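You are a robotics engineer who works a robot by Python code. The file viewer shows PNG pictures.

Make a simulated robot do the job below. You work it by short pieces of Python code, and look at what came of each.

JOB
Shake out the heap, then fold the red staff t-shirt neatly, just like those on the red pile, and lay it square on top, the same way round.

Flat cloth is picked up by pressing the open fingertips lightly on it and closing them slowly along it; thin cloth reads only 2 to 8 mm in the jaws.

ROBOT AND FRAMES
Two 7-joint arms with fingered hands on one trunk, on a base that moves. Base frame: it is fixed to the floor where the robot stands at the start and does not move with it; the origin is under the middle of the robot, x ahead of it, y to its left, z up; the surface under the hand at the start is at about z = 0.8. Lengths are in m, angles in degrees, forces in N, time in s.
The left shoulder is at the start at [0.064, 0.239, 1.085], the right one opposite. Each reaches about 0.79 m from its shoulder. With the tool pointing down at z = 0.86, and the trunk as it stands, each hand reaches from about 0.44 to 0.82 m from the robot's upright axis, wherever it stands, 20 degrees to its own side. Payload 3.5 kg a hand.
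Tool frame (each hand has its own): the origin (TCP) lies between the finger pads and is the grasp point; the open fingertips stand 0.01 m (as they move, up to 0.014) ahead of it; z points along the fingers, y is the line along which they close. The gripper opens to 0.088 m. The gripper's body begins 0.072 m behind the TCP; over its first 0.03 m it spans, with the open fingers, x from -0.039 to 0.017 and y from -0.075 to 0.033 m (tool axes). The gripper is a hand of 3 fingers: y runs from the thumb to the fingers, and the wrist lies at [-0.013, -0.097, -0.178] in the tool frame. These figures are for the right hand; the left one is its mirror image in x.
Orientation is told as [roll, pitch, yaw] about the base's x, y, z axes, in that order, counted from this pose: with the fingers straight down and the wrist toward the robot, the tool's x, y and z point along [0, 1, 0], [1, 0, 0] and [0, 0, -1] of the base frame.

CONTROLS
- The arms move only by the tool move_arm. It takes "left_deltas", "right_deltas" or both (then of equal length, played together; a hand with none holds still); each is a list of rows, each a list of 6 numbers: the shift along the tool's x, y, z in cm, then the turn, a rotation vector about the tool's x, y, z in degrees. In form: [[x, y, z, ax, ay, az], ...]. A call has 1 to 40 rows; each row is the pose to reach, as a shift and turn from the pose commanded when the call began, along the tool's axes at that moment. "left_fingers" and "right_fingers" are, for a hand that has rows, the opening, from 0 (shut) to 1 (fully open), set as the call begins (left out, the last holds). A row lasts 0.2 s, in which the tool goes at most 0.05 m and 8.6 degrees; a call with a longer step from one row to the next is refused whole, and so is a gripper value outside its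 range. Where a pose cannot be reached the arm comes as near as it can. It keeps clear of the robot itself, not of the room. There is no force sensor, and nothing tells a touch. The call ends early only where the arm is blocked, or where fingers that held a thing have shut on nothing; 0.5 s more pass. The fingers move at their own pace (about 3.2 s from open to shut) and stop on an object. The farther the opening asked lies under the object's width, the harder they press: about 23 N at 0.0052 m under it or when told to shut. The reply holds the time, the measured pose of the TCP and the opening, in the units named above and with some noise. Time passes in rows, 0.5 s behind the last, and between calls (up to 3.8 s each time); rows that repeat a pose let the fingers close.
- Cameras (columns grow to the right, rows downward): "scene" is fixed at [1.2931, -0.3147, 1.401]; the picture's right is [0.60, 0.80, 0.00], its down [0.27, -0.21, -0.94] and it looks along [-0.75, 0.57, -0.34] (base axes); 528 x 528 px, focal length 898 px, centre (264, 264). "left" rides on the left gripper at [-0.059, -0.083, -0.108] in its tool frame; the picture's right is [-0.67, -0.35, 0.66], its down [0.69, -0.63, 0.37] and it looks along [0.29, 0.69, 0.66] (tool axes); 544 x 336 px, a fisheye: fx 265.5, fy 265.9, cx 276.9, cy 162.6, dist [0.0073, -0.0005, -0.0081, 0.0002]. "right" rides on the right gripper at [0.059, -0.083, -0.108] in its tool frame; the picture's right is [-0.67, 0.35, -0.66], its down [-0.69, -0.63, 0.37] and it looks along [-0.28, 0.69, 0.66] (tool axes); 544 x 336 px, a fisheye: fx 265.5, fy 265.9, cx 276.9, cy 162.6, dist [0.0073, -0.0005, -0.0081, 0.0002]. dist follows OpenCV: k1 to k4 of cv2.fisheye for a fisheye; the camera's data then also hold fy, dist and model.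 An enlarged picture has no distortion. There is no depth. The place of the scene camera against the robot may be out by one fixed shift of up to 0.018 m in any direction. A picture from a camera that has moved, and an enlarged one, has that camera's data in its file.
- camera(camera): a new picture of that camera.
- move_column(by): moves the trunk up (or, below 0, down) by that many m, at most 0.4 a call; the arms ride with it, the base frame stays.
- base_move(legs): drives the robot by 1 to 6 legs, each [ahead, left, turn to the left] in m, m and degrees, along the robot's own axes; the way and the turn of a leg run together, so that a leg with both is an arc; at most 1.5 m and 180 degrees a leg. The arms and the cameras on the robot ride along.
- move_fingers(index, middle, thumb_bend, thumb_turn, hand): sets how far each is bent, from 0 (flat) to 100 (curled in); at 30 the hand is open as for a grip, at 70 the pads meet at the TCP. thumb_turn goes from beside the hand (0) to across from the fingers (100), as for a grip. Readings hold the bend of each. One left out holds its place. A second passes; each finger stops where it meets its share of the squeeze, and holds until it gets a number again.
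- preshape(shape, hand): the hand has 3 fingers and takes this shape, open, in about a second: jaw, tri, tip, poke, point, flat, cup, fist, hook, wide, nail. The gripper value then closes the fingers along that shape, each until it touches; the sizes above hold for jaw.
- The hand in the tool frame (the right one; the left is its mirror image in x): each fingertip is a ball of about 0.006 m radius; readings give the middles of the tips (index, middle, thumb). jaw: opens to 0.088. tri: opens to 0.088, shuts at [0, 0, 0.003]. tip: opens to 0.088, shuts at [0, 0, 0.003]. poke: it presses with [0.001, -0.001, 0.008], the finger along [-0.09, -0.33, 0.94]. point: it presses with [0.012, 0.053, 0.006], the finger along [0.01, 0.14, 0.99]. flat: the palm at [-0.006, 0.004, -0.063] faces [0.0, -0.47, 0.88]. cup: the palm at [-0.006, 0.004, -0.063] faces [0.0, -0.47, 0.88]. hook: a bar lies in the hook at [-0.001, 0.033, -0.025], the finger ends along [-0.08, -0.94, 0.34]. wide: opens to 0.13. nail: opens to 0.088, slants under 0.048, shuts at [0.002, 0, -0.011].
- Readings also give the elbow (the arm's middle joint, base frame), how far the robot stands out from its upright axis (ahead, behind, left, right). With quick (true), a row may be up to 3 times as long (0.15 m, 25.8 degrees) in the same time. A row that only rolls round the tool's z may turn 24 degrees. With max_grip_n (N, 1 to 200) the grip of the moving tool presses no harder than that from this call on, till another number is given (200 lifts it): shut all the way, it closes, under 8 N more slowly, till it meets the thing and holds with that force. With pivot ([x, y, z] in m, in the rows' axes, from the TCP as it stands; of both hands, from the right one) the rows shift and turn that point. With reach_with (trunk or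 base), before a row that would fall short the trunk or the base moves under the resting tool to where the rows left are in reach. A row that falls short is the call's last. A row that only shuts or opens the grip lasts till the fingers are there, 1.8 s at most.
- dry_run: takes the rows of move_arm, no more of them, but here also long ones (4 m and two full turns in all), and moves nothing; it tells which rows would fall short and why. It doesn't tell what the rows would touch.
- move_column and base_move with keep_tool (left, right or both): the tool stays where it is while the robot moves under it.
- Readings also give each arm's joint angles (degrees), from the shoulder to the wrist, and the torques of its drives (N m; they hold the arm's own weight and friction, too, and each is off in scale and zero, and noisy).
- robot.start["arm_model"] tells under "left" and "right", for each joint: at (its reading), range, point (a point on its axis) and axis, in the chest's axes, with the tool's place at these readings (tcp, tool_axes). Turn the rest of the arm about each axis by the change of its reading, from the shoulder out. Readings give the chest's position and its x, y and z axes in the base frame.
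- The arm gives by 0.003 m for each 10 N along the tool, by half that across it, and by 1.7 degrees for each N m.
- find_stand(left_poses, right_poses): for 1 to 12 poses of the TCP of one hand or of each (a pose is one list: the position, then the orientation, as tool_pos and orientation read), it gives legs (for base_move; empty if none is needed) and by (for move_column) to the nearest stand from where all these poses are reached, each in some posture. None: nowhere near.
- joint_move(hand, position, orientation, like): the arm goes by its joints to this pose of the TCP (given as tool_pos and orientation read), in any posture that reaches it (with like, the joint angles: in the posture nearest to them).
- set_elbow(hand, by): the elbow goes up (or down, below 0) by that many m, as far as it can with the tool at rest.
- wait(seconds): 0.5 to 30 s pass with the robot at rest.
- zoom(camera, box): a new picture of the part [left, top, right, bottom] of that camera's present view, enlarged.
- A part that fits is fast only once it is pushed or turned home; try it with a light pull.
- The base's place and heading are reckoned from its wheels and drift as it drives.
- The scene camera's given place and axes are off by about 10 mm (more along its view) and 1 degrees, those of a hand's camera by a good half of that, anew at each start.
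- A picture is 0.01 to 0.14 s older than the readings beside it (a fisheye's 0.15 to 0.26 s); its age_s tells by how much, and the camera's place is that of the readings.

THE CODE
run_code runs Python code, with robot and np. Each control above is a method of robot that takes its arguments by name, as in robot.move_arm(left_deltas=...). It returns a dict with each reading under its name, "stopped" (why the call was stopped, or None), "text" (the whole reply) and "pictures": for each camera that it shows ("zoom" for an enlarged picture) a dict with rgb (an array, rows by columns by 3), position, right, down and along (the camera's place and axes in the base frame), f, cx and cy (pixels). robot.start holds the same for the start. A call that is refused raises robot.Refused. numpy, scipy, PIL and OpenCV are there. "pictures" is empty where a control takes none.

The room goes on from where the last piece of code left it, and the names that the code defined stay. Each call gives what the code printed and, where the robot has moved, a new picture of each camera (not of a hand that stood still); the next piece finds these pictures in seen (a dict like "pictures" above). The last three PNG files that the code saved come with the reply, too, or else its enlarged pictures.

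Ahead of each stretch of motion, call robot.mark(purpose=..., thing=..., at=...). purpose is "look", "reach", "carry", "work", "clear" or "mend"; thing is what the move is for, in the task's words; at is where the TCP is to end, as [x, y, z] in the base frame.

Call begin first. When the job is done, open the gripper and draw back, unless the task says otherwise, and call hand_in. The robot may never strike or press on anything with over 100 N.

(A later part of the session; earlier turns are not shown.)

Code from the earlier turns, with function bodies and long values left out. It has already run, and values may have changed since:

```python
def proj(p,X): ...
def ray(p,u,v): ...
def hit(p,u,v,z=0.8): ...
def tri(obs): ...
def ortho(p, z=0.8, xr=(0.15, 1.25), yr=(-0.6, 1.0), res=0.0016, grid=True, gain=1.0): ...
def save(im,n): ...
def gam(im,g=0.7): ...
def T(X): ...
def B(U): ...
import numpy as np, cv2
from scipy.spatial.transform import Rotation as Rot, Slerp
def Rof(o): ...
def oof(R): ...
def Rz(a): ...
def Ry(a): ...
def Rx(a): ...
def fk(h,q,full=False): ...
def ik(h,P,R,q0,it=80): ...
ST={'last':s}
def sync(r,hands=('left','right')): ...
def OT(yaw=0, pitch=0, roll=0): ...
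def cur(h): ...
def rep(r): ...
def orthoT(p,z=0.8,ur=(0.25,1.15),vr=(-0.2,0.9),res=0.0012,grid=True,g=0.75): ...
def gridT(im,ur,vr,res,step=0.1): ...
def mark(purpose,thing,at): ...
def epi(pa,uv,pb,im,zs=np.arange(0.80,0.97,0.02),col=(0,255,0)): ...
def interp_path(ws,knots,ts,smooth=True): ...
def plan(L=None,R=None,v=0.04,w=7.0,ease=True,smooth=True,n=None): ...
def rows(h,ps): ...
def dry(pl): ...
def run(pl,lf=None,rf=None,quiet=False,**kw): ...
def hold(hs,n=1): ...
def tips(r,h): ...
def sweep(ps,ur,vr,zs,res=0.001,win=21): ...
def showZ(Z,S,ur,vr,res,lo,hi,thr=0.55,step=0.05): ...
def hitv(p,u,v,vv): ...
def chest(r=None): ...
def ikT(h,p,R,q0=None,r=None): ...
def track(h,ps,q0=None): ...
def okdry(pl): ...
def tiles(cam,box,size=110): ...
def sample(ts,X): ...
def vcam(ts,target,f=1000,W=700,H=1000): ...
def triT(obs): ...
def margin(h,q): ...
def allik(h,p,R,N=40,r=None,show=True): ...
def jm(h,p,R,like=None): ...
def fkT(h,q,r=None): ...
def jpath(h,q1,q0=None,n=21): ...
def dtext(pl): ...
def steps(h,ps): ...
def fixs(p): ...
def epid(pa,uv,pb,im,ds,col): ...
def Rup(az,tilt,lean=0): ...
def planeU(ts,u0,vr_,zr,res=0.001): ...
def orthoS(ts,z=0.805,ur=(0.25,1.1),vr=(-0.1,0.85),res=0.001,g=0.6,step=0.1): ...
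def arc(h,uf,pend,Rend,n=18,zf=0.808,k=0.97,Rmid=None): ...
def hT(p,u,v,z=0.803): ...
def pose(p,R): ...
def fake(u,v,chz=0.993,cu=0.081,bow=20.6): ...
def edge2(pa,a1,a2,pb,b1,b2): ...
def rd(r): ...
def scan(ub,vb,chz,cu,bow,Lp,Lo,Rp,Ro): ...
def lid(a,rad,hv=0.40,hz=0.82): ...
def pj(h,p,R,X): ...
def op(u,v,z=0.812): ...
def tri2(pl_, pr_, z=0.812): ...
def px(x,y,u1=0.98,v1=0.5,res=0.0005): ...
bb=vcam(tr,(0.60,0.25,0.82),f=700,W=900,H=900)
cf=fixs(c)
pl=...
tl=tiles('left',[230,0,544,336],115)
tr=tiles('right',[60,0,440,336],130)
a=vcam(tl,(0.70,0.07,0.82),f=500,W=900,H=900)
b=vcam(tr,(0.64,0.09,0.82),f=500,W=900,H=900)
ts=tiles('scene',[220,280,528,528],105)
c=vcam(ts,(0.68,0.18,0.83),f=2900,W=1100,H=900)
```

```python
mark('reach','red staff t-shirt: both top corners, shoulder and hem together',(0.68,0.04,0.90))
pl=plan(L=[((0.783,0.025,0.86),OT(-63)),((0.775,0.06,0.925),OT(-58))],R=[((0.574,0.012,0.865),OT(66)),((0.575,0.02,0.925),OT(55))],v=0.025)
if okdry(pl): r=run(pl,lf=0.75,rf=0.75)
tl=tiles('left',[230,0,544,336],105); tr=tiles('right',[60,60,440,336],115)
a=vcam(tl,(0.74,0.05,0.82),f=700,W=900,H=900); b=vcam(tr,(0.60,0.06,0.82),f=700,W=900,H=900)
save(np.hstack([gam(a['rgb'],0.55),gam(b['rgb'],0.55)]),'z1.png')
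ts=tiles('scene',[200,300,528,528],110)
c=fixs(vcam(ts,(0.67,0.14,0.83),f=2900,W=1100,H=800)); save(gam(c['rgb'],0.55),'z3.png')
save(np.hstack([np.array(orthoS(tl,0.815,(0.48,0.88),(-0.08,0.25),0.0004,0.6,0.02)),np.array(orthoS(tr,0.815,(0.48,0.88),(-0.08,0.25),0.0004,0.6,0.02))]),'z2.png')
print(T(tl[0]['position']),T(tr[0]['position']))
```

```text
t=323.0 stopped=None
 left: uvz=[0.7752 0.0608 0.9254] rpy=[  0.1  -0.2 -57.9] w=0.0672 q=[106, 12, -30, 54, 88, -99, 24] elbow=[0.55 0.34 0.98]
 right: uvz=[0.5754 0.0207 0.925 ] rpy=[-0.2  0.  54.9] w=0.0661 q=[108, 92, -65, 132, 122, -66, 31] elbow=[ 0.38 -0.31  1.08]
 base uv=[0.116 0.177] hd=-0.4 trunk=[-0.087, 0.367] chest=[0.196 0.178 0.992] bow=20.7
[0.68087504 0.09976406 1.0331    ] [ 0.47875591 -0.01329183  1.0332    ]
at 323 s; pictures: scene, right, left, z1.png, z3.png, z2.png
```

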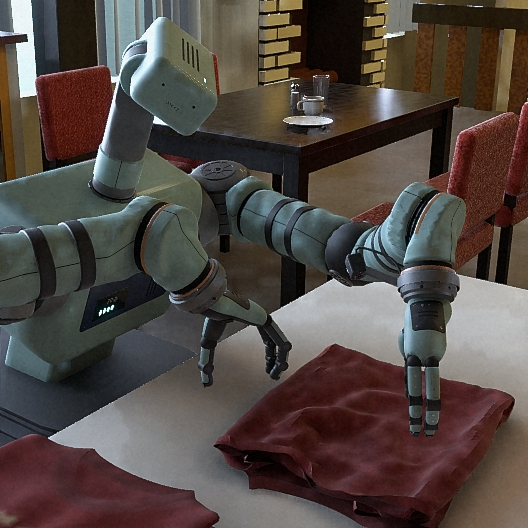

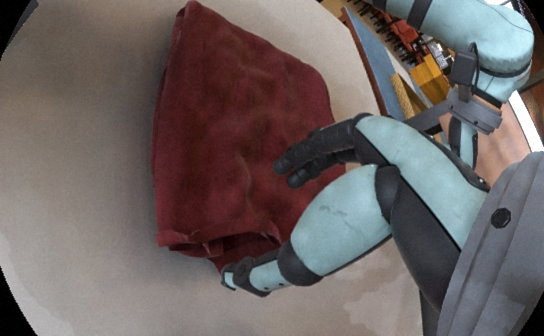

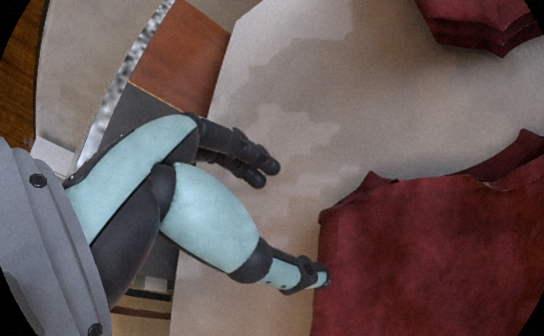

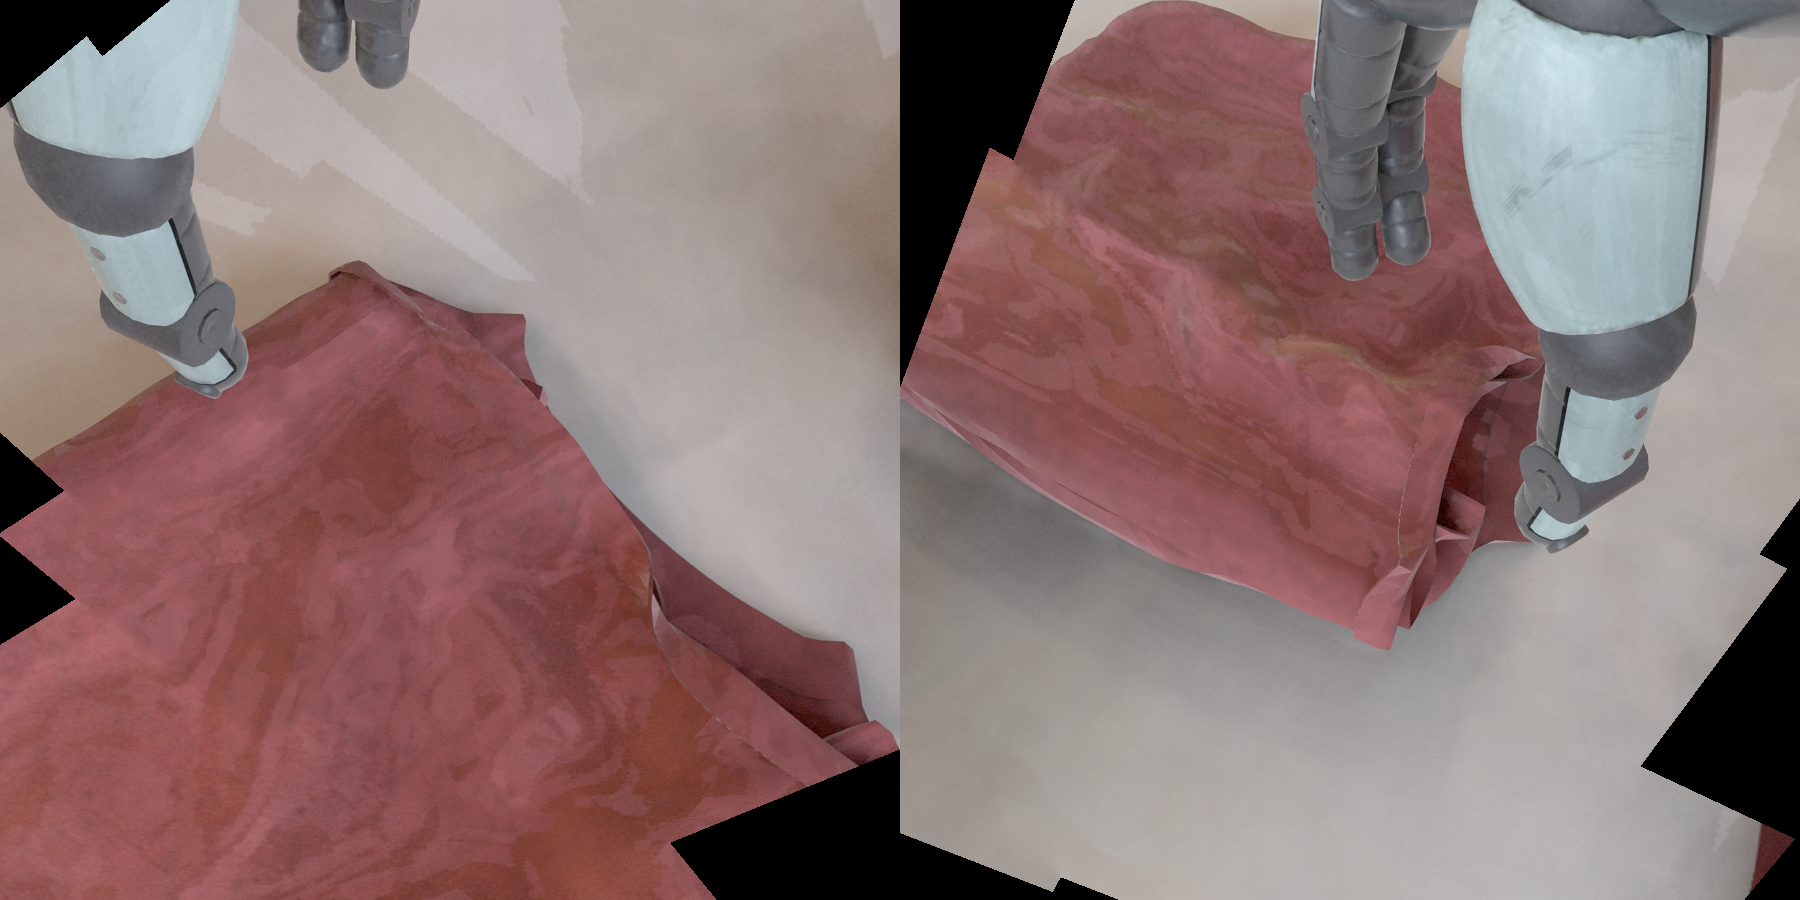

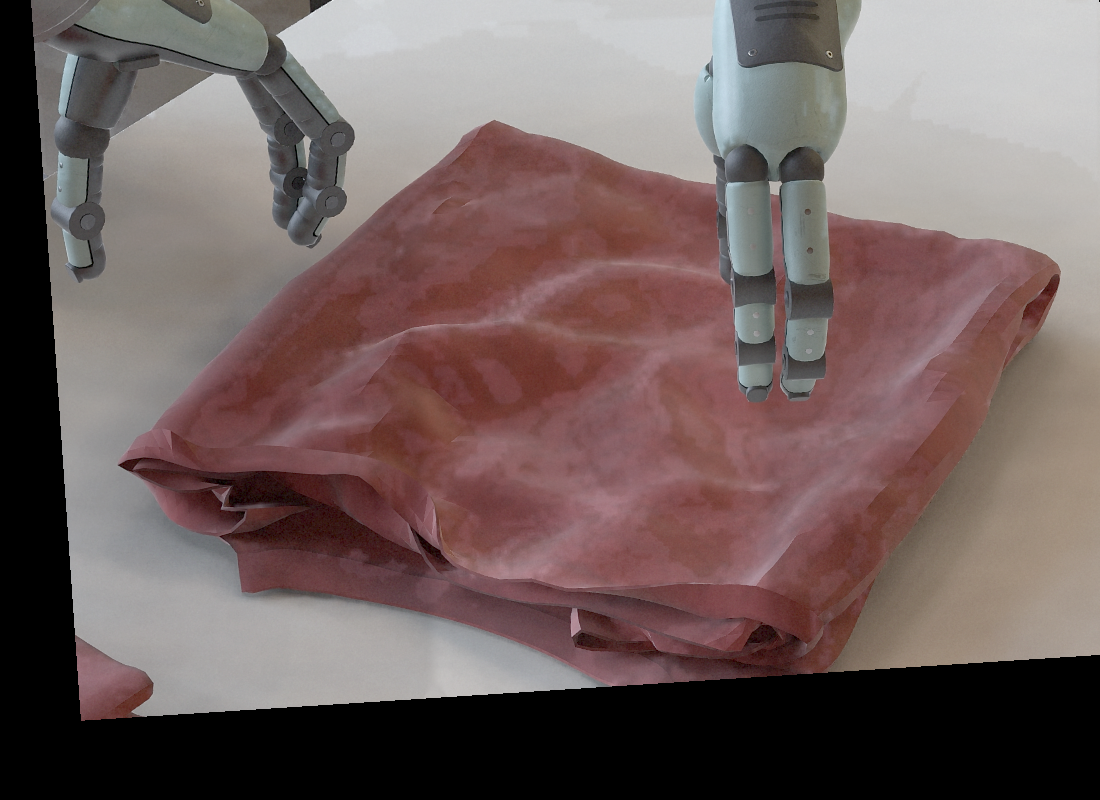

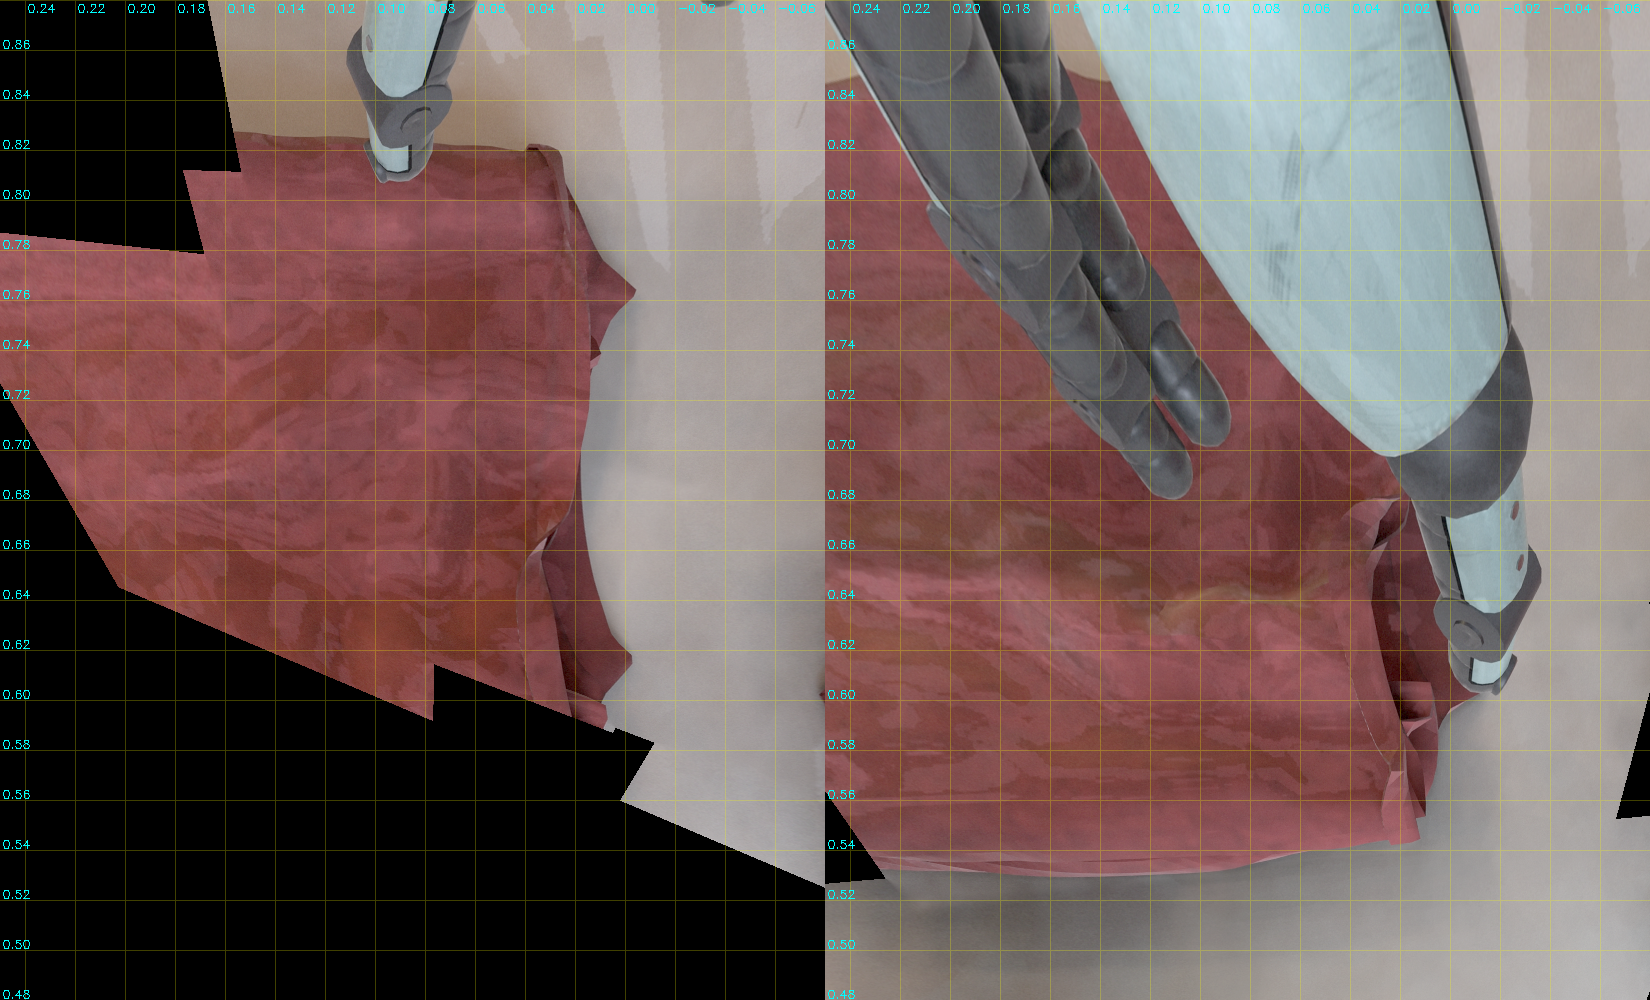

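```python
def pinch_pose(h,Pin,yaw,d,zin,zout):
    # inner digit pinned at Pin, outer digit on the -v side at distance d
    R=OT(yaw); y=R[:,1]; out=y if h=='left' else -y
    A=np.array([Pin[0],Pin[1],zin]); Bo=A+out*np.sqrt(d*d-(zin-zout)**2); Bo[2]=zout
    al=np.arcsin((zin-zout)/d); ax=np.cross(out,[0,0,-1.]); ax/=np.linalg.norm(ax)
    Rt=Rot.from_rotvec(ax*al).as_matrix()@R
    return (A+Bo)/2-0.0027*Rt[:,2],Rt
PL=(0.779,0.060); PR=(0.587,0.056)
for d,zi,zo in [(0.068,0.8140,0.8055),(0.04,0.8135,0.8055),(0.02,0.8135,0.809)]:
    for h,P,yw in (('left',PL,-70),('right',PR,72)):
        p,R=pinch_pose(h,P,yw,d,zi,zo); print(h,p.round(4),oof(R).round(1))
for db in [0,0.06,0.1]:
    o=np.array([0,db,0])
    L=[(pinch_pose('left',PL,-70,d,zi,zo)[0]+o,pinch_pose('left',PL,-70,d,zi,zo)[1]) for d,zi,zo in [(0.068,0.8140,0.8055),(0.02,0.8135,0.809)]]
    R=[(pinch_pose('right',PR,72,d,zi,zo)[0]+o,pinch_pose('right',PR,72,d,zi,zo)[1]) for d,zi,zo in [(0.068,0.8140,0.8055),(0.02,0.8135,0.809)]]
    pl=plan(L=L,R=R,smooth=False); print(db,dtext(pl)['text'].split('\n')[0][:250])
    for h in pl: print('   ',h,np.round(track(h,pl[h])[-1][0]).astype(int).tolist())
print(ST['last']['text'][-900:])
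```

```text
left [0.7907 0.028  0.8124] [ -0.    7.2 -70. ]
right [0.5765 0.0236 0.8124] [-0.  -7.2 72. ]
left [0.7859 0.0411 0.8121] [  0.   11.5 -70. ]
right [0.5808 0.0368 0.8121] [  0.  -11.5  72. ]
left [0.7825 0.0503 0.8139] [  0.  13. -70.]
right [0.5838 0.0462 0.8139] [  0. -13.  72.]
0 left hand would fall short: row 4, 5, 6 (row 4: the arm is stretched; short by 0.021 m and 2.0 degrees; the last pose is in reach with the trunk moved by -0.05 m; with reach_with the robot looks for a place from which the rows are in reach)
    left [114, -2, -33, 11, 89, -88, -11]
    right [84, 87, -67, 130, 112, -36, -8]
0.06 every row is in reach
    left [101, 10, -31, 40, 91, -102, 3]
    right [88, 75, -68, 129, 95, -40, 14]
0.1 every row is in reach
    left [96, 16, -31, 50, 94, -107, 7]
    right [91, 67, -69, 128, 87, -43, 25]
int torques: [13.67, 3.16, 5.56, 2.16, 0.18, 0.25, 0.1]
left_elbow: [0.41, 0.498, 0.98]
right_tool_pos: [0.5373, 0.2069, 0.925]
right_orientation: [-0.2, 0.0, 73.9]
right_gripper_width: 0.0661
right_shape: jaw
right_bend: [40.0, 40.0, 40.0, 99.0]
right_fingertips: [[0.0054, 0.0395, 0.0026], [-0.0088, 0.0396, 0.004], [0.0005, -0.0389, 0.0032]]
right_joint angles: [108.2, 92.1, -65.2, 131.9, 122.3, -66.2, 31.3]
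right_joint torques: [8.26, 2.46, 5.49, -2.74, 0.03, 0.17, -0.04]
right_elbow: [0.465, -0.172, 1.082]
left joints allow a turn about the tool's z of: [20.0, -70.0]
right joints allow a turn about the tool's z of: [120.0, -60.0]
trunk travel left (down, up): [-0.087, 0.367]
robot x, y, heading: [0.0523, 0.2055, 18.6]
stands out: [0.71, 0.26, 0.31, 0.56]
chest position: [0.1277, 0.2317, 0.992]
chest axes: [[0.8871, 0.2979, -0.3527], [-0.3179, 0.9481, 0.0011], [0.3348, 0.1111, 0.9357]]
at 323 s; pictures: scene
```

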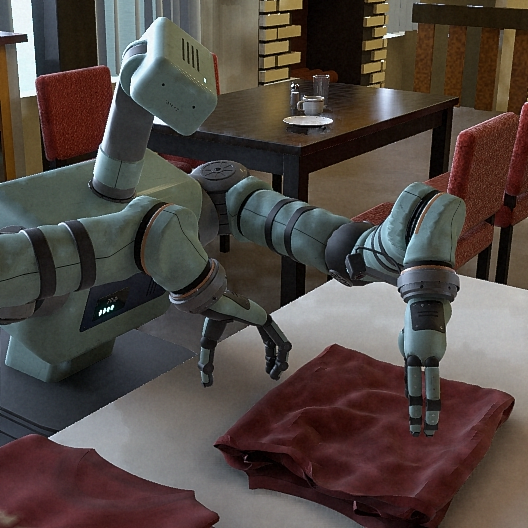

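```python
bv=0.177
def test(seq,yl=-70,yr=72,uL=0.779,uR=0.581,name=''):
    L=[((uL,bv+rel,z),Rx(tl_)@OT(yl if yl_ is None else yl_)) for rel,z,tl_,tr_,yl_,yr_ in seq]
    R=[((uR,bv+rel,z),Rx(tr_)@OT(yr if yr_ is None else yr_)) for rel,z,tl_,tr_,yl_,yr_ in seq]
    pl=plan(L=L,R=R,smooth=False); print(name,len(pl['left']),dtext(pl)['text'].split('\n')[0][:330])
    for h in pl:
        tk=track(h,pl[h]); n=len(tk); print('   ',h,[np.round(tk[i][0]).astype(int).tolist() for i in (n//3,2*n//3,n-1)],round(max(e for q,e in tk),3))
N=None
test([(-0.04,0.85,5,5,N,N),(-0.04,1.0,-5,-5,N,N),(-0.04,1.18,-25,-20,N,N)],name='lift')
test([(-0.04,1.0,-5,-5,N,N),(-0.12,1.17,-25,-20,N,N)],name='P1 -0.12')
test([(-0.04,1.0,-5,-5,N,N),(-0.16,1.17,-30,-20,N,N)],name='P1 -0.16')
test([(-0.08,1.15,-25,-20,N,N),(0.02,1.07,-35,-35,N,65),(0.07,0.895,-50,-55,N,60)],name='P3 0.07')
test([(-0.08,1.15,-25,-20,N,N),(0.05,1.07,-35,-35,N,65),(0.12,0.895,-50,-55,N,60)],name='P3 0.12')
test([(-0.08,1.15,-25,-20,N,N),(-0.03,1.07,-35,-35,N,65),(0.0,0.895,-50,-55,N,60)],name='P3 0.0')
```

```text
lift 14 right hand would fall short: row 13, 14 (row 13: joint 5 at its end (1 is at the shoulder); short by 0.004 m and 1.0 degrees; another posture of the arm reaches the last pose; with reach_with the robot looks for a place from which the rows are in reach)
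    left [[95, 19, -27, 60, 96, -105, 10], [114, 22, -17, 47, 110, -110, 12], [136, 22, -10, 11, 112, -104, -4]] 0.001
    right [[104, 68, -69, 125, 109, -58, 27], [136, 61, -70, 101, 147, -94, 32], [146, 46, -62, 71, 162, -136, 48]] 0.033
P1 -0.12 11 left hand would fall short: row 9, 10, 11 (row 9: the arm is stretched; short by 0.01 m and 1.0 degrees; no clear posture reaches the last pose from here; it does with the base 0.1 m ahead and 0.0 to the left; it does with the tool turned by [-4.0, -27.0, 12.0] degrees about the base axes; with reach_with the robot looks for a p
    left [[107, 19, -22, 55, 102, -108, 16], [124, 17, -14, 31, 106, -102, 5], [137, 14, -13, 11, 108, -92, -6]] 0.012
    right [[121, 70, -65, 117, 133, -80, 33], [140, 64, -69, 96, 158, -108, 32], [150, 61, -73, 81, 162, -129, 36]] 0.056
P1 -0.16 11 left hand would fall short: row 9, 10, 11 (row 9: the arm is stretched; short by 0.02 m and 2.0 degrees; no clear posture reaches the last pose from here; it does with the base 0.1 m ahead and 0.0 to the left; it does with the tool turned by [-4.0, -26.0, 14.0] degrees about the base axes; with reach_with the robot looks for a p
    left [[107, 20, -21, 54, 103, -109, 15], [125, 14, -13, 27, 104, -97, 2], [136, 11, -12, 11, 106, -84, -8]] 0.015
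    right [[122, 68, -65, 116, 133, -81, 32], [139, 68, -69, 97, 160, -110, 31], [154, 68, -81, 82, 162, -127, 29]] 0.071
P3 0.07 16 right hand would fall short: row 7 (row 7: joint 5 at its end (1 is at the shoulder); short by 0.007 m and 1.0 degrees; the last pose is in reach with the trunk moved by 0.15 m; with reach_with the robot looks for a place from which the rows are in reach)
    left [[121, 18, -13, 38, 105, -101, 9], [92, 27, -1, 68, 115, -100, 8], [68, 20, 10, 73, 119, -94, -13]] 0.0
    right [[141, 64, -70, 94, 159, -113, 37], [146, 33, -78, 82, 153, -123, 54], [139, 12, -91, 77, 142, -121, 61]] 0.02
P3 0.12 17 right hand would fall short: row 7, 15, 16, 17 (row 7: joint 5 at its end (1 is at the shoulder); short by 0.004 m and 1.0 degrees; no clear posture reaches the last pose from here; it does with the base 0.1 m ahead and 0.0 to the left and the trunk moved by 0.15; with reach_with the robot looks for a place from which the rows a
    left [[120, 18, -13, 39, 105, -101, 10], [89, 30, 2, 69, 119, -103, 7], [67, 25, 14, 71, 125, -101, -13]] 0.0
    right [[141, 64, -70, 95, 158, -112, 37], [147, 26, -79, 75, 152, -123, 54], [140, 1, -91, 61, 144, -123, 57]] 0.017
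P3 0.0 15 right hand would fall short: row 7 (row 7: joint 5 at its end (1 is at the shoulder); short by 0.007 m and 1.0 degrees; the last pose is in reach with the trunk moved by -0.05 m; with reach_with the robot looks for a place from which the rows are in reach)
    left [[121, 18, -13, 38, 105, -101, 9], [88, 21, -2, 70, 109, -91, 4], [70, 15, 5, 73, 111, -86, -15]] 0.0
    right [[142, 64, -70, 94, 159, -113, 37], [142, 40, -80, 94, 150, -122, 56], [136, 26, -91, 94, 140, -120, 65]] 0.02
at 323 s; pictures: scene
```

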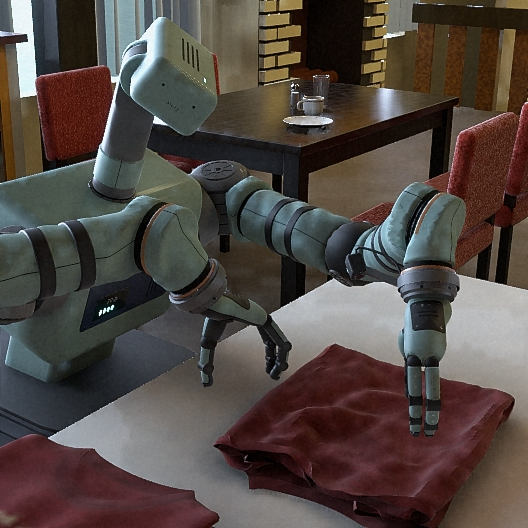

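```python
def test(seq,name=''):
    # rel v, z, du, tiltL, tiltR, pitchL, pitchR, yawL, yawR
    L=[((0.779+du,bv+rel,z),Rx(a_)@Ry(pL_)@OT(yl)) for rel,z,du,a_,b_,pL_,pR_,yl,yr in seq]
    R=[((0.581+du,bv+rel,z),Rx(b_)@Ry(pR_)@OT(yr)) for rel,z,du,a_,b_,pL_,pR_,yl,yr in seq]
    pl=plan(L=L,R=R,smooth=False); print(name,len(pl['left']),dtext(pl)['text'].split('\n')[0][:230])
    for h in pl:
        tk=track(h,pl[h]); n=len(tk); print('   ',h,[np.round(tk[i][0]).astype(int).tolist() for i in (n//3,2*n//3,n-1)],round(max(e for q,e in tk),3))
up=(-0.04,1.0,-0.01,0,0,-8,-8,-70,70)
for P1 in [(-0.10,1.17,-0.02,-15,-5,-20,-20,-70,65),(-0.13,1.17,-0.03,-15,0,-20,-25,-70,65),(-0.16,1.17,-0.04,-15,0,-25,-25,-70,65),(-0.13,1.17,-0.03,-20,-10,-15,-20,-65,55)]:
    test([up,P1],name=str(P1))
P1=(-0.13,1.17,-0.03,-15,0,-20,-25,-70,65)
for e in [0.08,0.11,0.14]:
    test([up,P1,(e-0.09,1.07,-0.03,-32,-28,-10,-12,-70,62),(e,0.895,-0.03,-50,-55,0,0,-70,60)],name='end %.2f'%e)
```

```text
(-0.1, 1.17, -0.02, -15, -5, -20, -20, -70, 65) 10 every row is in reach
    left [[105, 21, -24, 64, 100, -110, 18], [114, 21, -20, 61, 98, -105, 16], [123, 19, -17, 54, 93, -98, 13]] 0.0
    right [[121, 72, -63, 124, 123, -73, 36], [134, 73, -61, 116, 136, -86, 35], [143, 74, -60, 106, 143, -98, 34]] 0.0
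(-0.13, 1.17, -0.03, -15, 0, -20, -25, -70, 65) 11 every row is in reach
    left [[105, 21, -25, 63, 99, -109, 19], [116, 19, -21, 60, 96, -103, 17], [125, 16, -19, 52, 91, -96, 13]] 0.0
    right [[120, 74, -63, 125, 123, -73, 36], [132, 80, -57, 119, 135, -83, 33], [139, 84, -54, 114, 140, -91, 30]] 0.0
(-0.16, 1.17, -0.04, -15, 0, -25, -25, -70, 65) 11 every row is in reach
    left [[105, 21, -24, 64, 99, -110, 18], [117, 17, -22, 62, 91, -101, 18], [125, 13, -21, 55, 84, -92, 15]] 0.0
    right [[120, 73, -63, 124, 123, -73, 36], [131, 84, -56, 121, 138, -84, 30], [137, 89, -53, 115, 145, -92, 27]] 0.0
(-0.13, 1.17, -0.03, -20, -10, -15, -20, -65, 55) 11 every row is in reach
    left [[105, 21, -25, 63, 99, -109, 19], [115, 19, -20, 60, 96, -102, 20], [123, 17, -18, 53, 91, -94, 21]] 0.0
    right [[120, 74, -63, 125, 123, -73, 36], [138, 77, -62, 117, 136, -91, 41], [148, 78, -63, 110, 143, -103, 44]] 0.0
end 0.08 20 right hand would fall short: row 14, 15, 16, 17, 18, 19, 20 (row 14: the arm would meet the robot's body; short by 0.019 m and 4.0 degrees; the last pose is in reach with the trunk moved by 0.15 m; with reach_with the robot looks 
    left [[114, 20, -21, 61, 97, -105, 17], [92, 28, -7, 83, 103, -94, 17], [62, 23, 8, 83, 121, -92, -10]] 0.0
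    right [[130, 78, -58, 121, 133, -82, 33], [150, 50, -76, 105, 142, -107, 52], [145, 11, -96, 80, 146, -114, 61]] 0.0
end 0.11 20 right hand would fall short: row 13, 14, 15, 16, 17, 18, 19, 20 (row 13: the arm would meet the robot's body; short by 0.007 m and 1.0 degrees; no clear posture reaches the last pose from here; it does with the base 0.071 m ahead 
    left [[115, 20, -21, 61, 97, -105, 17], [91, 31, -5, 84, 107, -96, 16], [62, 25, 10, 81, 125, -96, -9]] 0.0
    right [[131, 78, -58, 120, 133, -82, 33], [151, 45, -76, 100, 141, -106, 52], [146, 4, -96, 71, 148, -115, 58]] 0.0
end 0.14 21 right hand would fall short: row 14, 15, 16, 17, 18, 19, 20, 21 (row 14: the arm would meet the robot's body; short by 0.039 m and 6.0 degrees; no clear posture reaches the last pose from here; it does with the base 0.071 m ahead 
    left [[118, 18, -20, 58, 95, -102, 16], [89, 33, -2, 85, 111, -98, 15], [61, 28, 13, 80, 129, -100, -9]] 0.0
    right [[133, 81, -57, 119, 136, -85, 32], [152, 38, -77, 95, 141, -106, 53], [146, -2, -96, 60, 150, -118, 56]] 0.0
at 323 s; pictures: scene
```

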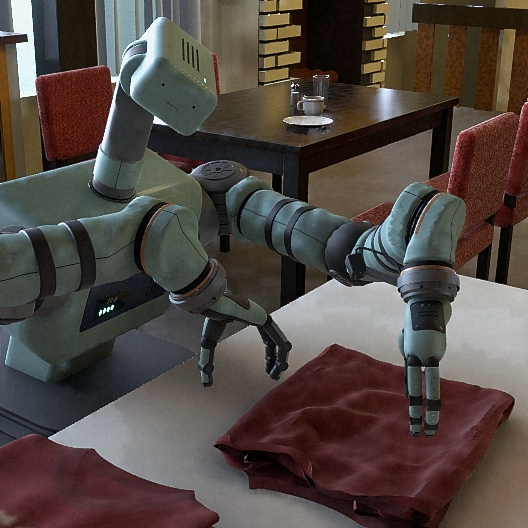

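```python
for P1,du in [((-0.22,1.17,-0.04,-15,0,-25,-25,-70,65),-0.03),((-0.25,1.16,-0.05,-20,0,-25,-25,-70,65),-0.04),((-0.24,1.165,-0.04,-20,0,-25,-25,-65,65),-0.04)]:
    for e,tl_,tr_ in [(P1[0]+0.265,-50,-50),(P1[0]+0.265,-40,-40)]:
        test([up,P1,(P1[0]+0.09,1.12,du,-25,-15,-18,-20,-70,62),(e-0.07,1.04,du,-32,-28,-10,-10,-70,62),(e,0.895,du,tl_,tr_,0,0,-70,60)],name=str(P1)+' end %.2f %d'%(e,tl_))
```

```text
(-0.22, 1.17, -0.04, -15, 0, -25, -25, -70, 65) end 0.05 -50 22 every row is in reach
    left [[118, 14, -23, 56, 89, -98, 16], [101, 22, -14, 78, 92, -89, 18], [63, 22, 4, 83, 117, -86, -11]] 0.0
    right [[127, 88, -55, 122, 140, -83, 25], [142, 67, -65, 116, 140, -106, 48], [141, 21, -92, 93, 140, -111, 65]] 0.0
(-0.22, 1.17, -0.04, -15, 0, -25, -25, -70, 65) end 0.05 -40 22 every row is in reach
    left [[118, 14, -23, 56, 89, -98, 16], [101, 22, -14, 78, 92, -89, 18], [67, 26, -1, 85, 114, -89, -4]] 0.0
    right [[127, 88, -55, 122, 140, -83, 25], [142, 67, -65, 116, 140, -106, 48], [137, 27, -87, 100, 132, -104, 66]] 0.0
(-0.25, 1.16, -0.05, -20, 0, -25, -25, -70, 65) end 0.02 -50 22 every row is in reach
    left [[116, 13, -23, 59, 87, -96, 17], [103, 18, -17, 77, 88, -87, 20], [63, 19, 1, 86, 113, -82, -9]] 0.0
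    right [[125, 92, -54, 123, 141, -82, 23], [139, 74, -61, 119, 144, -108, 46], [139, 26, -90, 101, 139, -113, 69]] 0.0
(-0.25, 1.16, -0.05, -20, 0, -25, -25, -70, 65) end 0.02 -40 22 every row is in reach
    left [[116, 13, -23, 59, 87, -96, 17], [103, 18, -17, 77, 88, -87, 20], [67, 23, -4, 87, 109, -86, -2]] 0.0
    right [[125, 92, -54, 123, 141, -82, 23], [139, 74, -61, 119, 144, -108, 46], [135, 33, -85, 108, 132, -106, 69]] 0.0
(-0.24, 1.165, -0.04, -20, 0, -25, -25, -65, 65) end 0.03 -50 22 every row is in reach
    left [[117, 14, -23, 59, 86, -95, 19], [102, 20, -16, 79, 89, -88, 20], [62, 20, 2, 87, 114, -83, -9]] 0.0
    right [[126, 90, -54, 122, 141, -83, 23], [141, 72, -63, 119, 143, -107, 47], [140, 25, -90, 99, 140, -112, 68]] 0.0
(-0.24, 1.165, -0.04, -20, 0, -25, -25, -65, 65) end 0.03 -40 22 every row is in reach
    left [[117, 14, -23, 59, 86, -95, 19], [102, 20, -16, 79, 89, -88, 20], [66, 24, -3, 88, 111, -87, -2]] 0.0
    right [[126, 90, -54, 122, 141, -83, 23], [141, 72, -63, 119, 143, -107, 47], [136, 31, -86, 106, 132, -105, 68]] 0.0
at 323 s; pictures: scene
```

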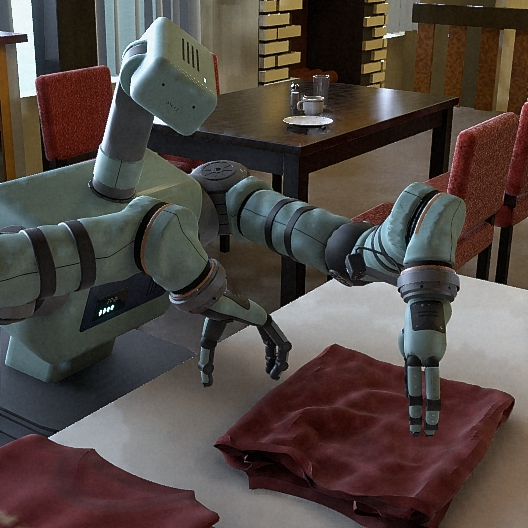

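```python
mark('reach','red staff t-shirt: both top corners, shoulder and hem together',(0.684,0.026,0.812))
r=robot.base_move(legs=[[0.0,-0.08,0]],keep_tool='both'); sync(r)
pa,Ra=pinch_pose('left',PL,-70,0.068,0.8140,0.8055); pb,Rb=pinch_pose('right',PR,72,0.068,0.8140,0.8055)
pl=plan(L=[(pa+[0,0.004,0.07],Ra),(pa+[0,0,0.038],Ra)],R=[(pb+[0,0,0.07],Rb),(pb+[0,0,0.038],Rb)],v=0.025)
if okdry(pl): r=run(pl,lf=0.62,rf=0.62)
rd(r)
tl=tiles('left',[230,60,460,336],115); tr=tiles('right',[130,90,400,336],125)
a=vcam(tl,(0.78,0.03,0.82),f=700,W=800,H=800); b=vcam(tr,(0.58,0.03,0.82),f=700,W=800,H=800)
import cv2
def drawp(pic,X,col=(0,255,0)):
    im=pic['img']; d=B(X)-pic['position']; z=d@pic['along']
    cv2.circle(im,(int(pic['cx']+pic['f']*(d@pic['right'])/z),int(pic['cy']+pic['f']*(d@pic['down'])/z)),5,col,2)
ts=tiles('scene',[200,380,528,528],110)
c=fixs(vcam(ts,(0.67,0.04,0.83),f=3400,W=1200,H=600))
for pic in (a,b,c):
    pic['img']=np.ascontiguousarray(np.array(gam(pic['rgb'],0.55)))
    for h in ('left','right'):
        for k,X in enumerate(T(tips(r,h))):
            outer=(h=='left')==(k<2)
            drawp(pic,[X[0],X[1],0.80 if outer else 0.825],(0,255,0) if outer else (255,255,0))
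save(np.hstack([a['img'],b['img']]),'z1.png'); save(c['img'],'z2.png')
```

```text
t=326.9 stopped=None
 left: uvz=[0.7912 0.0288 0.8504] rpy=[ -0.1   7.1 -70. ] w=0.0557 q=[102, 12, -28, 44, 93, -102, 4] elbow=[0.55 0.26 0.96]
 right: uvz=[0.5762 0.0245 0.851 ] rpy=[ 0.  -7.1 72.1] w=0.0535 q=[94, 75, -64, 130, 105, -53, 20] elbow=[ 0.45 -0.36  1.02]
 base uv=[0.121 0.099] hd=0.0 trunk=[-0.086, 0.368] chest=[0.196 0.097 0.992] bow=20.7
left cmd [0.7907 0.028  0.8504] meas [0.7912 0.0288 0.8504] tips [[0.7978, -0.0031, 0.8432], [0.812, 0.0009, 0.8439], [0.7792, 0.0607, 0.8515]] w 0.0557 tq [14.15, 3.04, 4.79, 2.62, 0.18, 0.31, 0.08]
right cmd [0.5765 0.0236 0.8504] meas [0.5762 0.0245 0.851 ] tips [[0.581, 0.0569, 0.8501], [0.5948, 0.0525, 0.8519], [0.566, -0.0069, 0.8441]] w 0.0535 tq [11.25, 4.08, 5.86, -1.67, 0.13, 0.19, -0.01]
at 327 s; pictures: scene, right, left, z1.png, z2.png
```

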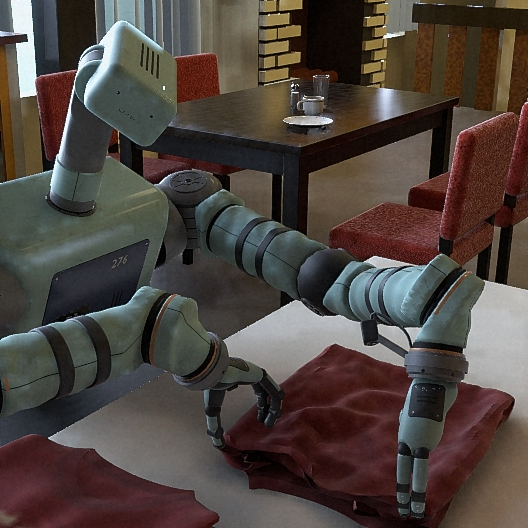

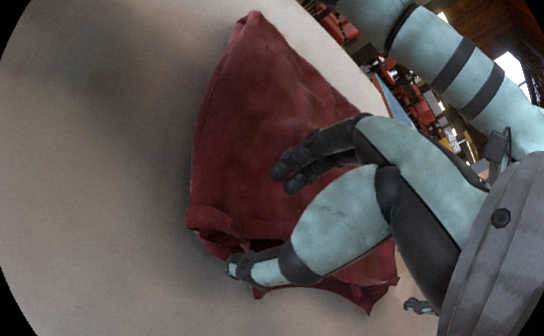

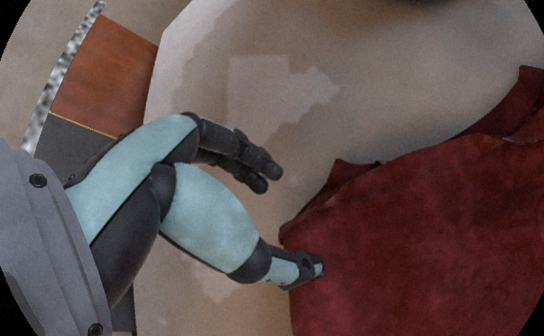

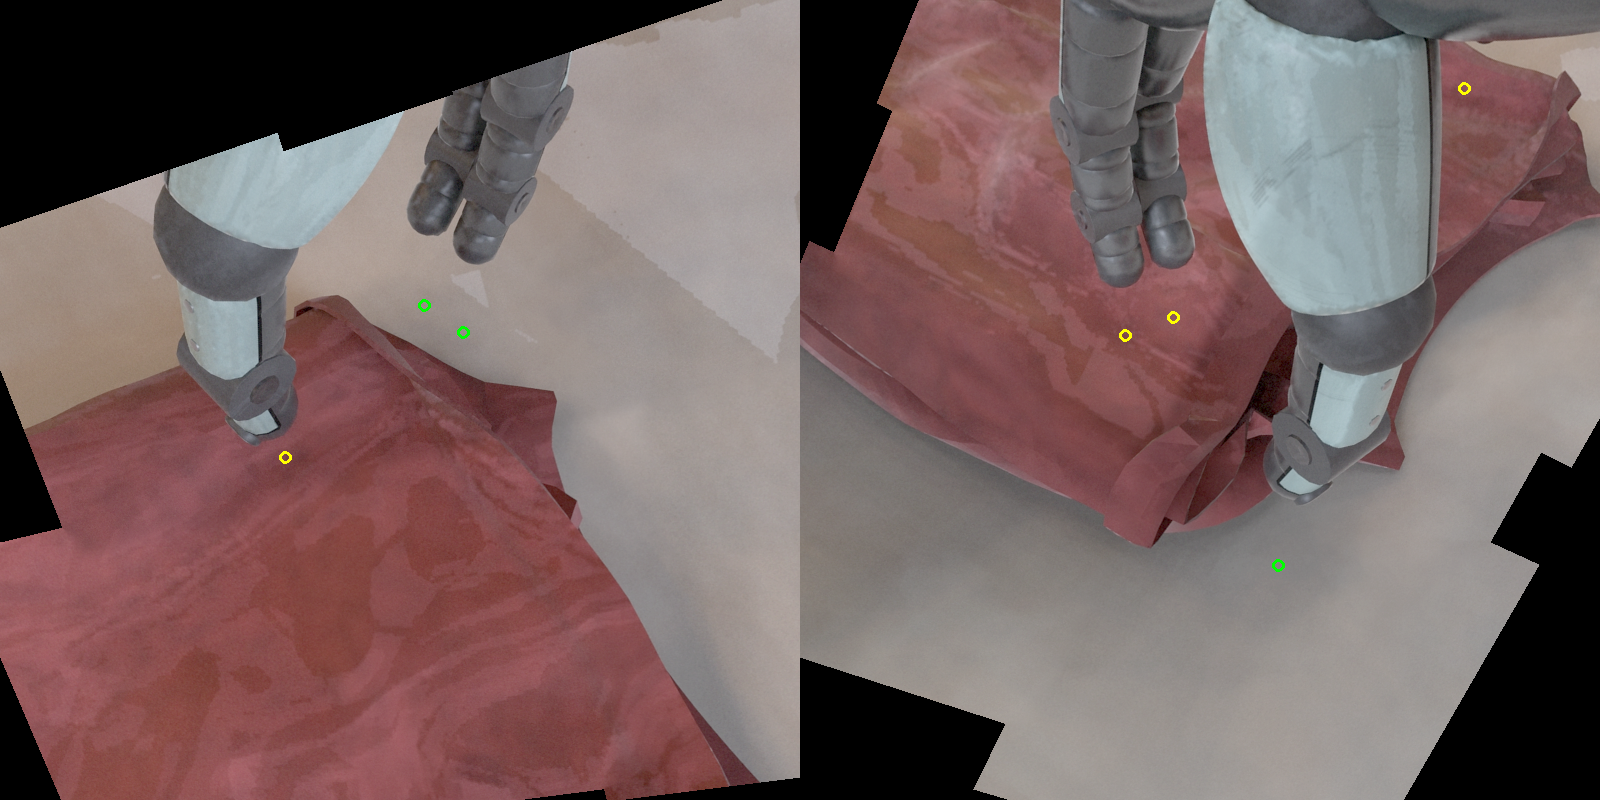

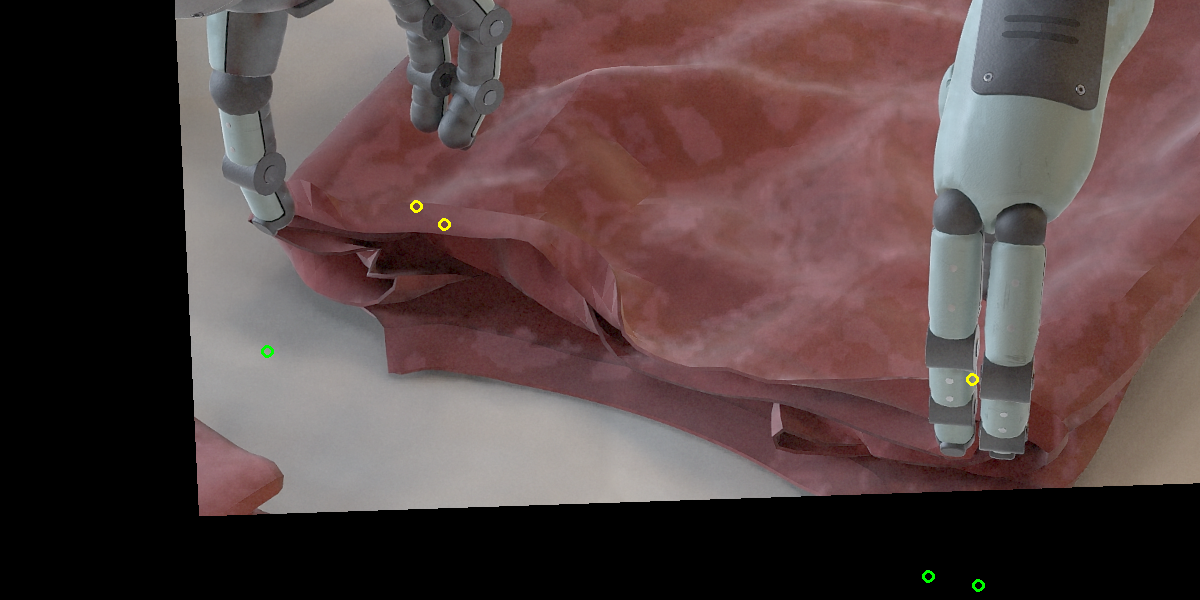

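```python
PR=(0.591,0.056)
pa,Ra=pinch_pose('left',PL,-70,0.068,0.8140,0.8052); pb,Rb=pinch_pose('right',PR,72,0.068,0.8140,0.8050)
r=run(plan(L=[(pa,Ra)],R=[(pb,Rb)],v=0.010),quiet=True); rd(r)
ds=np.r_[np.linspace(0.068,0.023,10)[1:],0.022,0.022]
zo=np.interp(ds,[0.022,0.038,0.068],[0.8085,0.8052,0.8052])
pl={'left':[pinch_pose('left',PL,-70,d,0.8135,z) for d,z in zip(ds,zo)],'right':[pinch_pose('right',PR,72,d,0.8135,z-0.0002) for d,z in zip(ds,zo)]}
r=run(pl,lf=0.0,rf=0.0,quiet=True); rd(r)
mark('carry','red staff t-shirt: turn it over onto the red pile',(0.531,-0.148,0.895))
r=run(plan(L=[((0.783,0.06,0.88),Rx(8)@OT(-70))],R=[((0.586,0.056,0.88),Rx(8)@OT(72))],v=0.02))
tl=tiles('left',[230,0,544,336],115); tr=tiles('right',[100,60,420,336],125)
a=vcam(tl,(0.72,0.06,0.85),f=500,W=900,H=800); b=vcam(tr,(0.60,0.07,0.85),f=550,W=800,H=800)
save(np.hstack([gam(a['rgb'],0.55),gam(b['rgb'],0.55)]),'z1.png')
ts=tiles('scene',[200,320,528,528],110)
c=fixs(vcam(ts,(0.67,0.10,0.85),f=3200,W=1200,H=750)); save(gam(c['rgb'],0.55),'z2.png')
```

```text
left cmd [0.7907 0.028  0.8123] meas [0.7908 0.0279 0.8137] tips [[0.7979, -0.0038, 0.8054], [0.8116, -0.0, 0.8073], [0.7786, 0.0605, 0.8159]] w 0.0557 tq [11.38, 2.77, 3.84, 2.27, 0.15, -0.03, 0.07]
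right cmd [0.5805 0.0236 0.8122] meas [0.5801 0.0246 0.8142] tips [[0.5849, 0.057, 0.8134], [0.5987, 0.0527, 0.8153], [0.5698, -0.0064, 0.8079]] w 0.0538 tq [9.29, 4.22, 3.84, -1.27, 0.1, -0.38, -0.07]
left cmd [0.7829 0.0494 0.8136] meas [0.783  0.0489 0.8145] tips [[0.7787, 0.0449, 0.8108], [0.7924, 0.0504, 0.8099], [0.7786, 0.0646, 0.8153]] w 0.0 tq [12.35, 4.27, 4.26, 2.03, -0.02, -0.22, 0.08]
right cmd [0.5875 0.0452 0.8135] meas [0.5867 0.0449 0.8163] tips [[0.5827, 0.042, 0.8151], [0.5947, 0.0395, 0.8141], [0.5788, 0.0197, 0.8085]] w 0.0118 tq [10.14, 4.34, 4.81, -0.91, 0.22, -0.08, -0.06]
t=333.1 stopped=None
 left: uvz=[0.7831 0.061  0.8798] rpy=[  2.7   7.3 -70. ] w=0.0 q=[99, 18, -28, 57, 97, -110, 11] elbow=[0.55 0.3  0.95]
 right: uvz=[0.586  0.0573 0.8807] rpy=[ 2.5 -7.8 72.1] w=0.0 q=[100, 69, -63, 125, 110, -56, 23] elbow=[ 0.48 -0.34  1.03]
 base uv=[0.121 0.099] hd=0.0 trunk=[-0.086, 0.368] chest=[0.196 0.097 0.992] bow=20.7
at 333 s; pictures: scene, right, left, z1.png, z2.png
```

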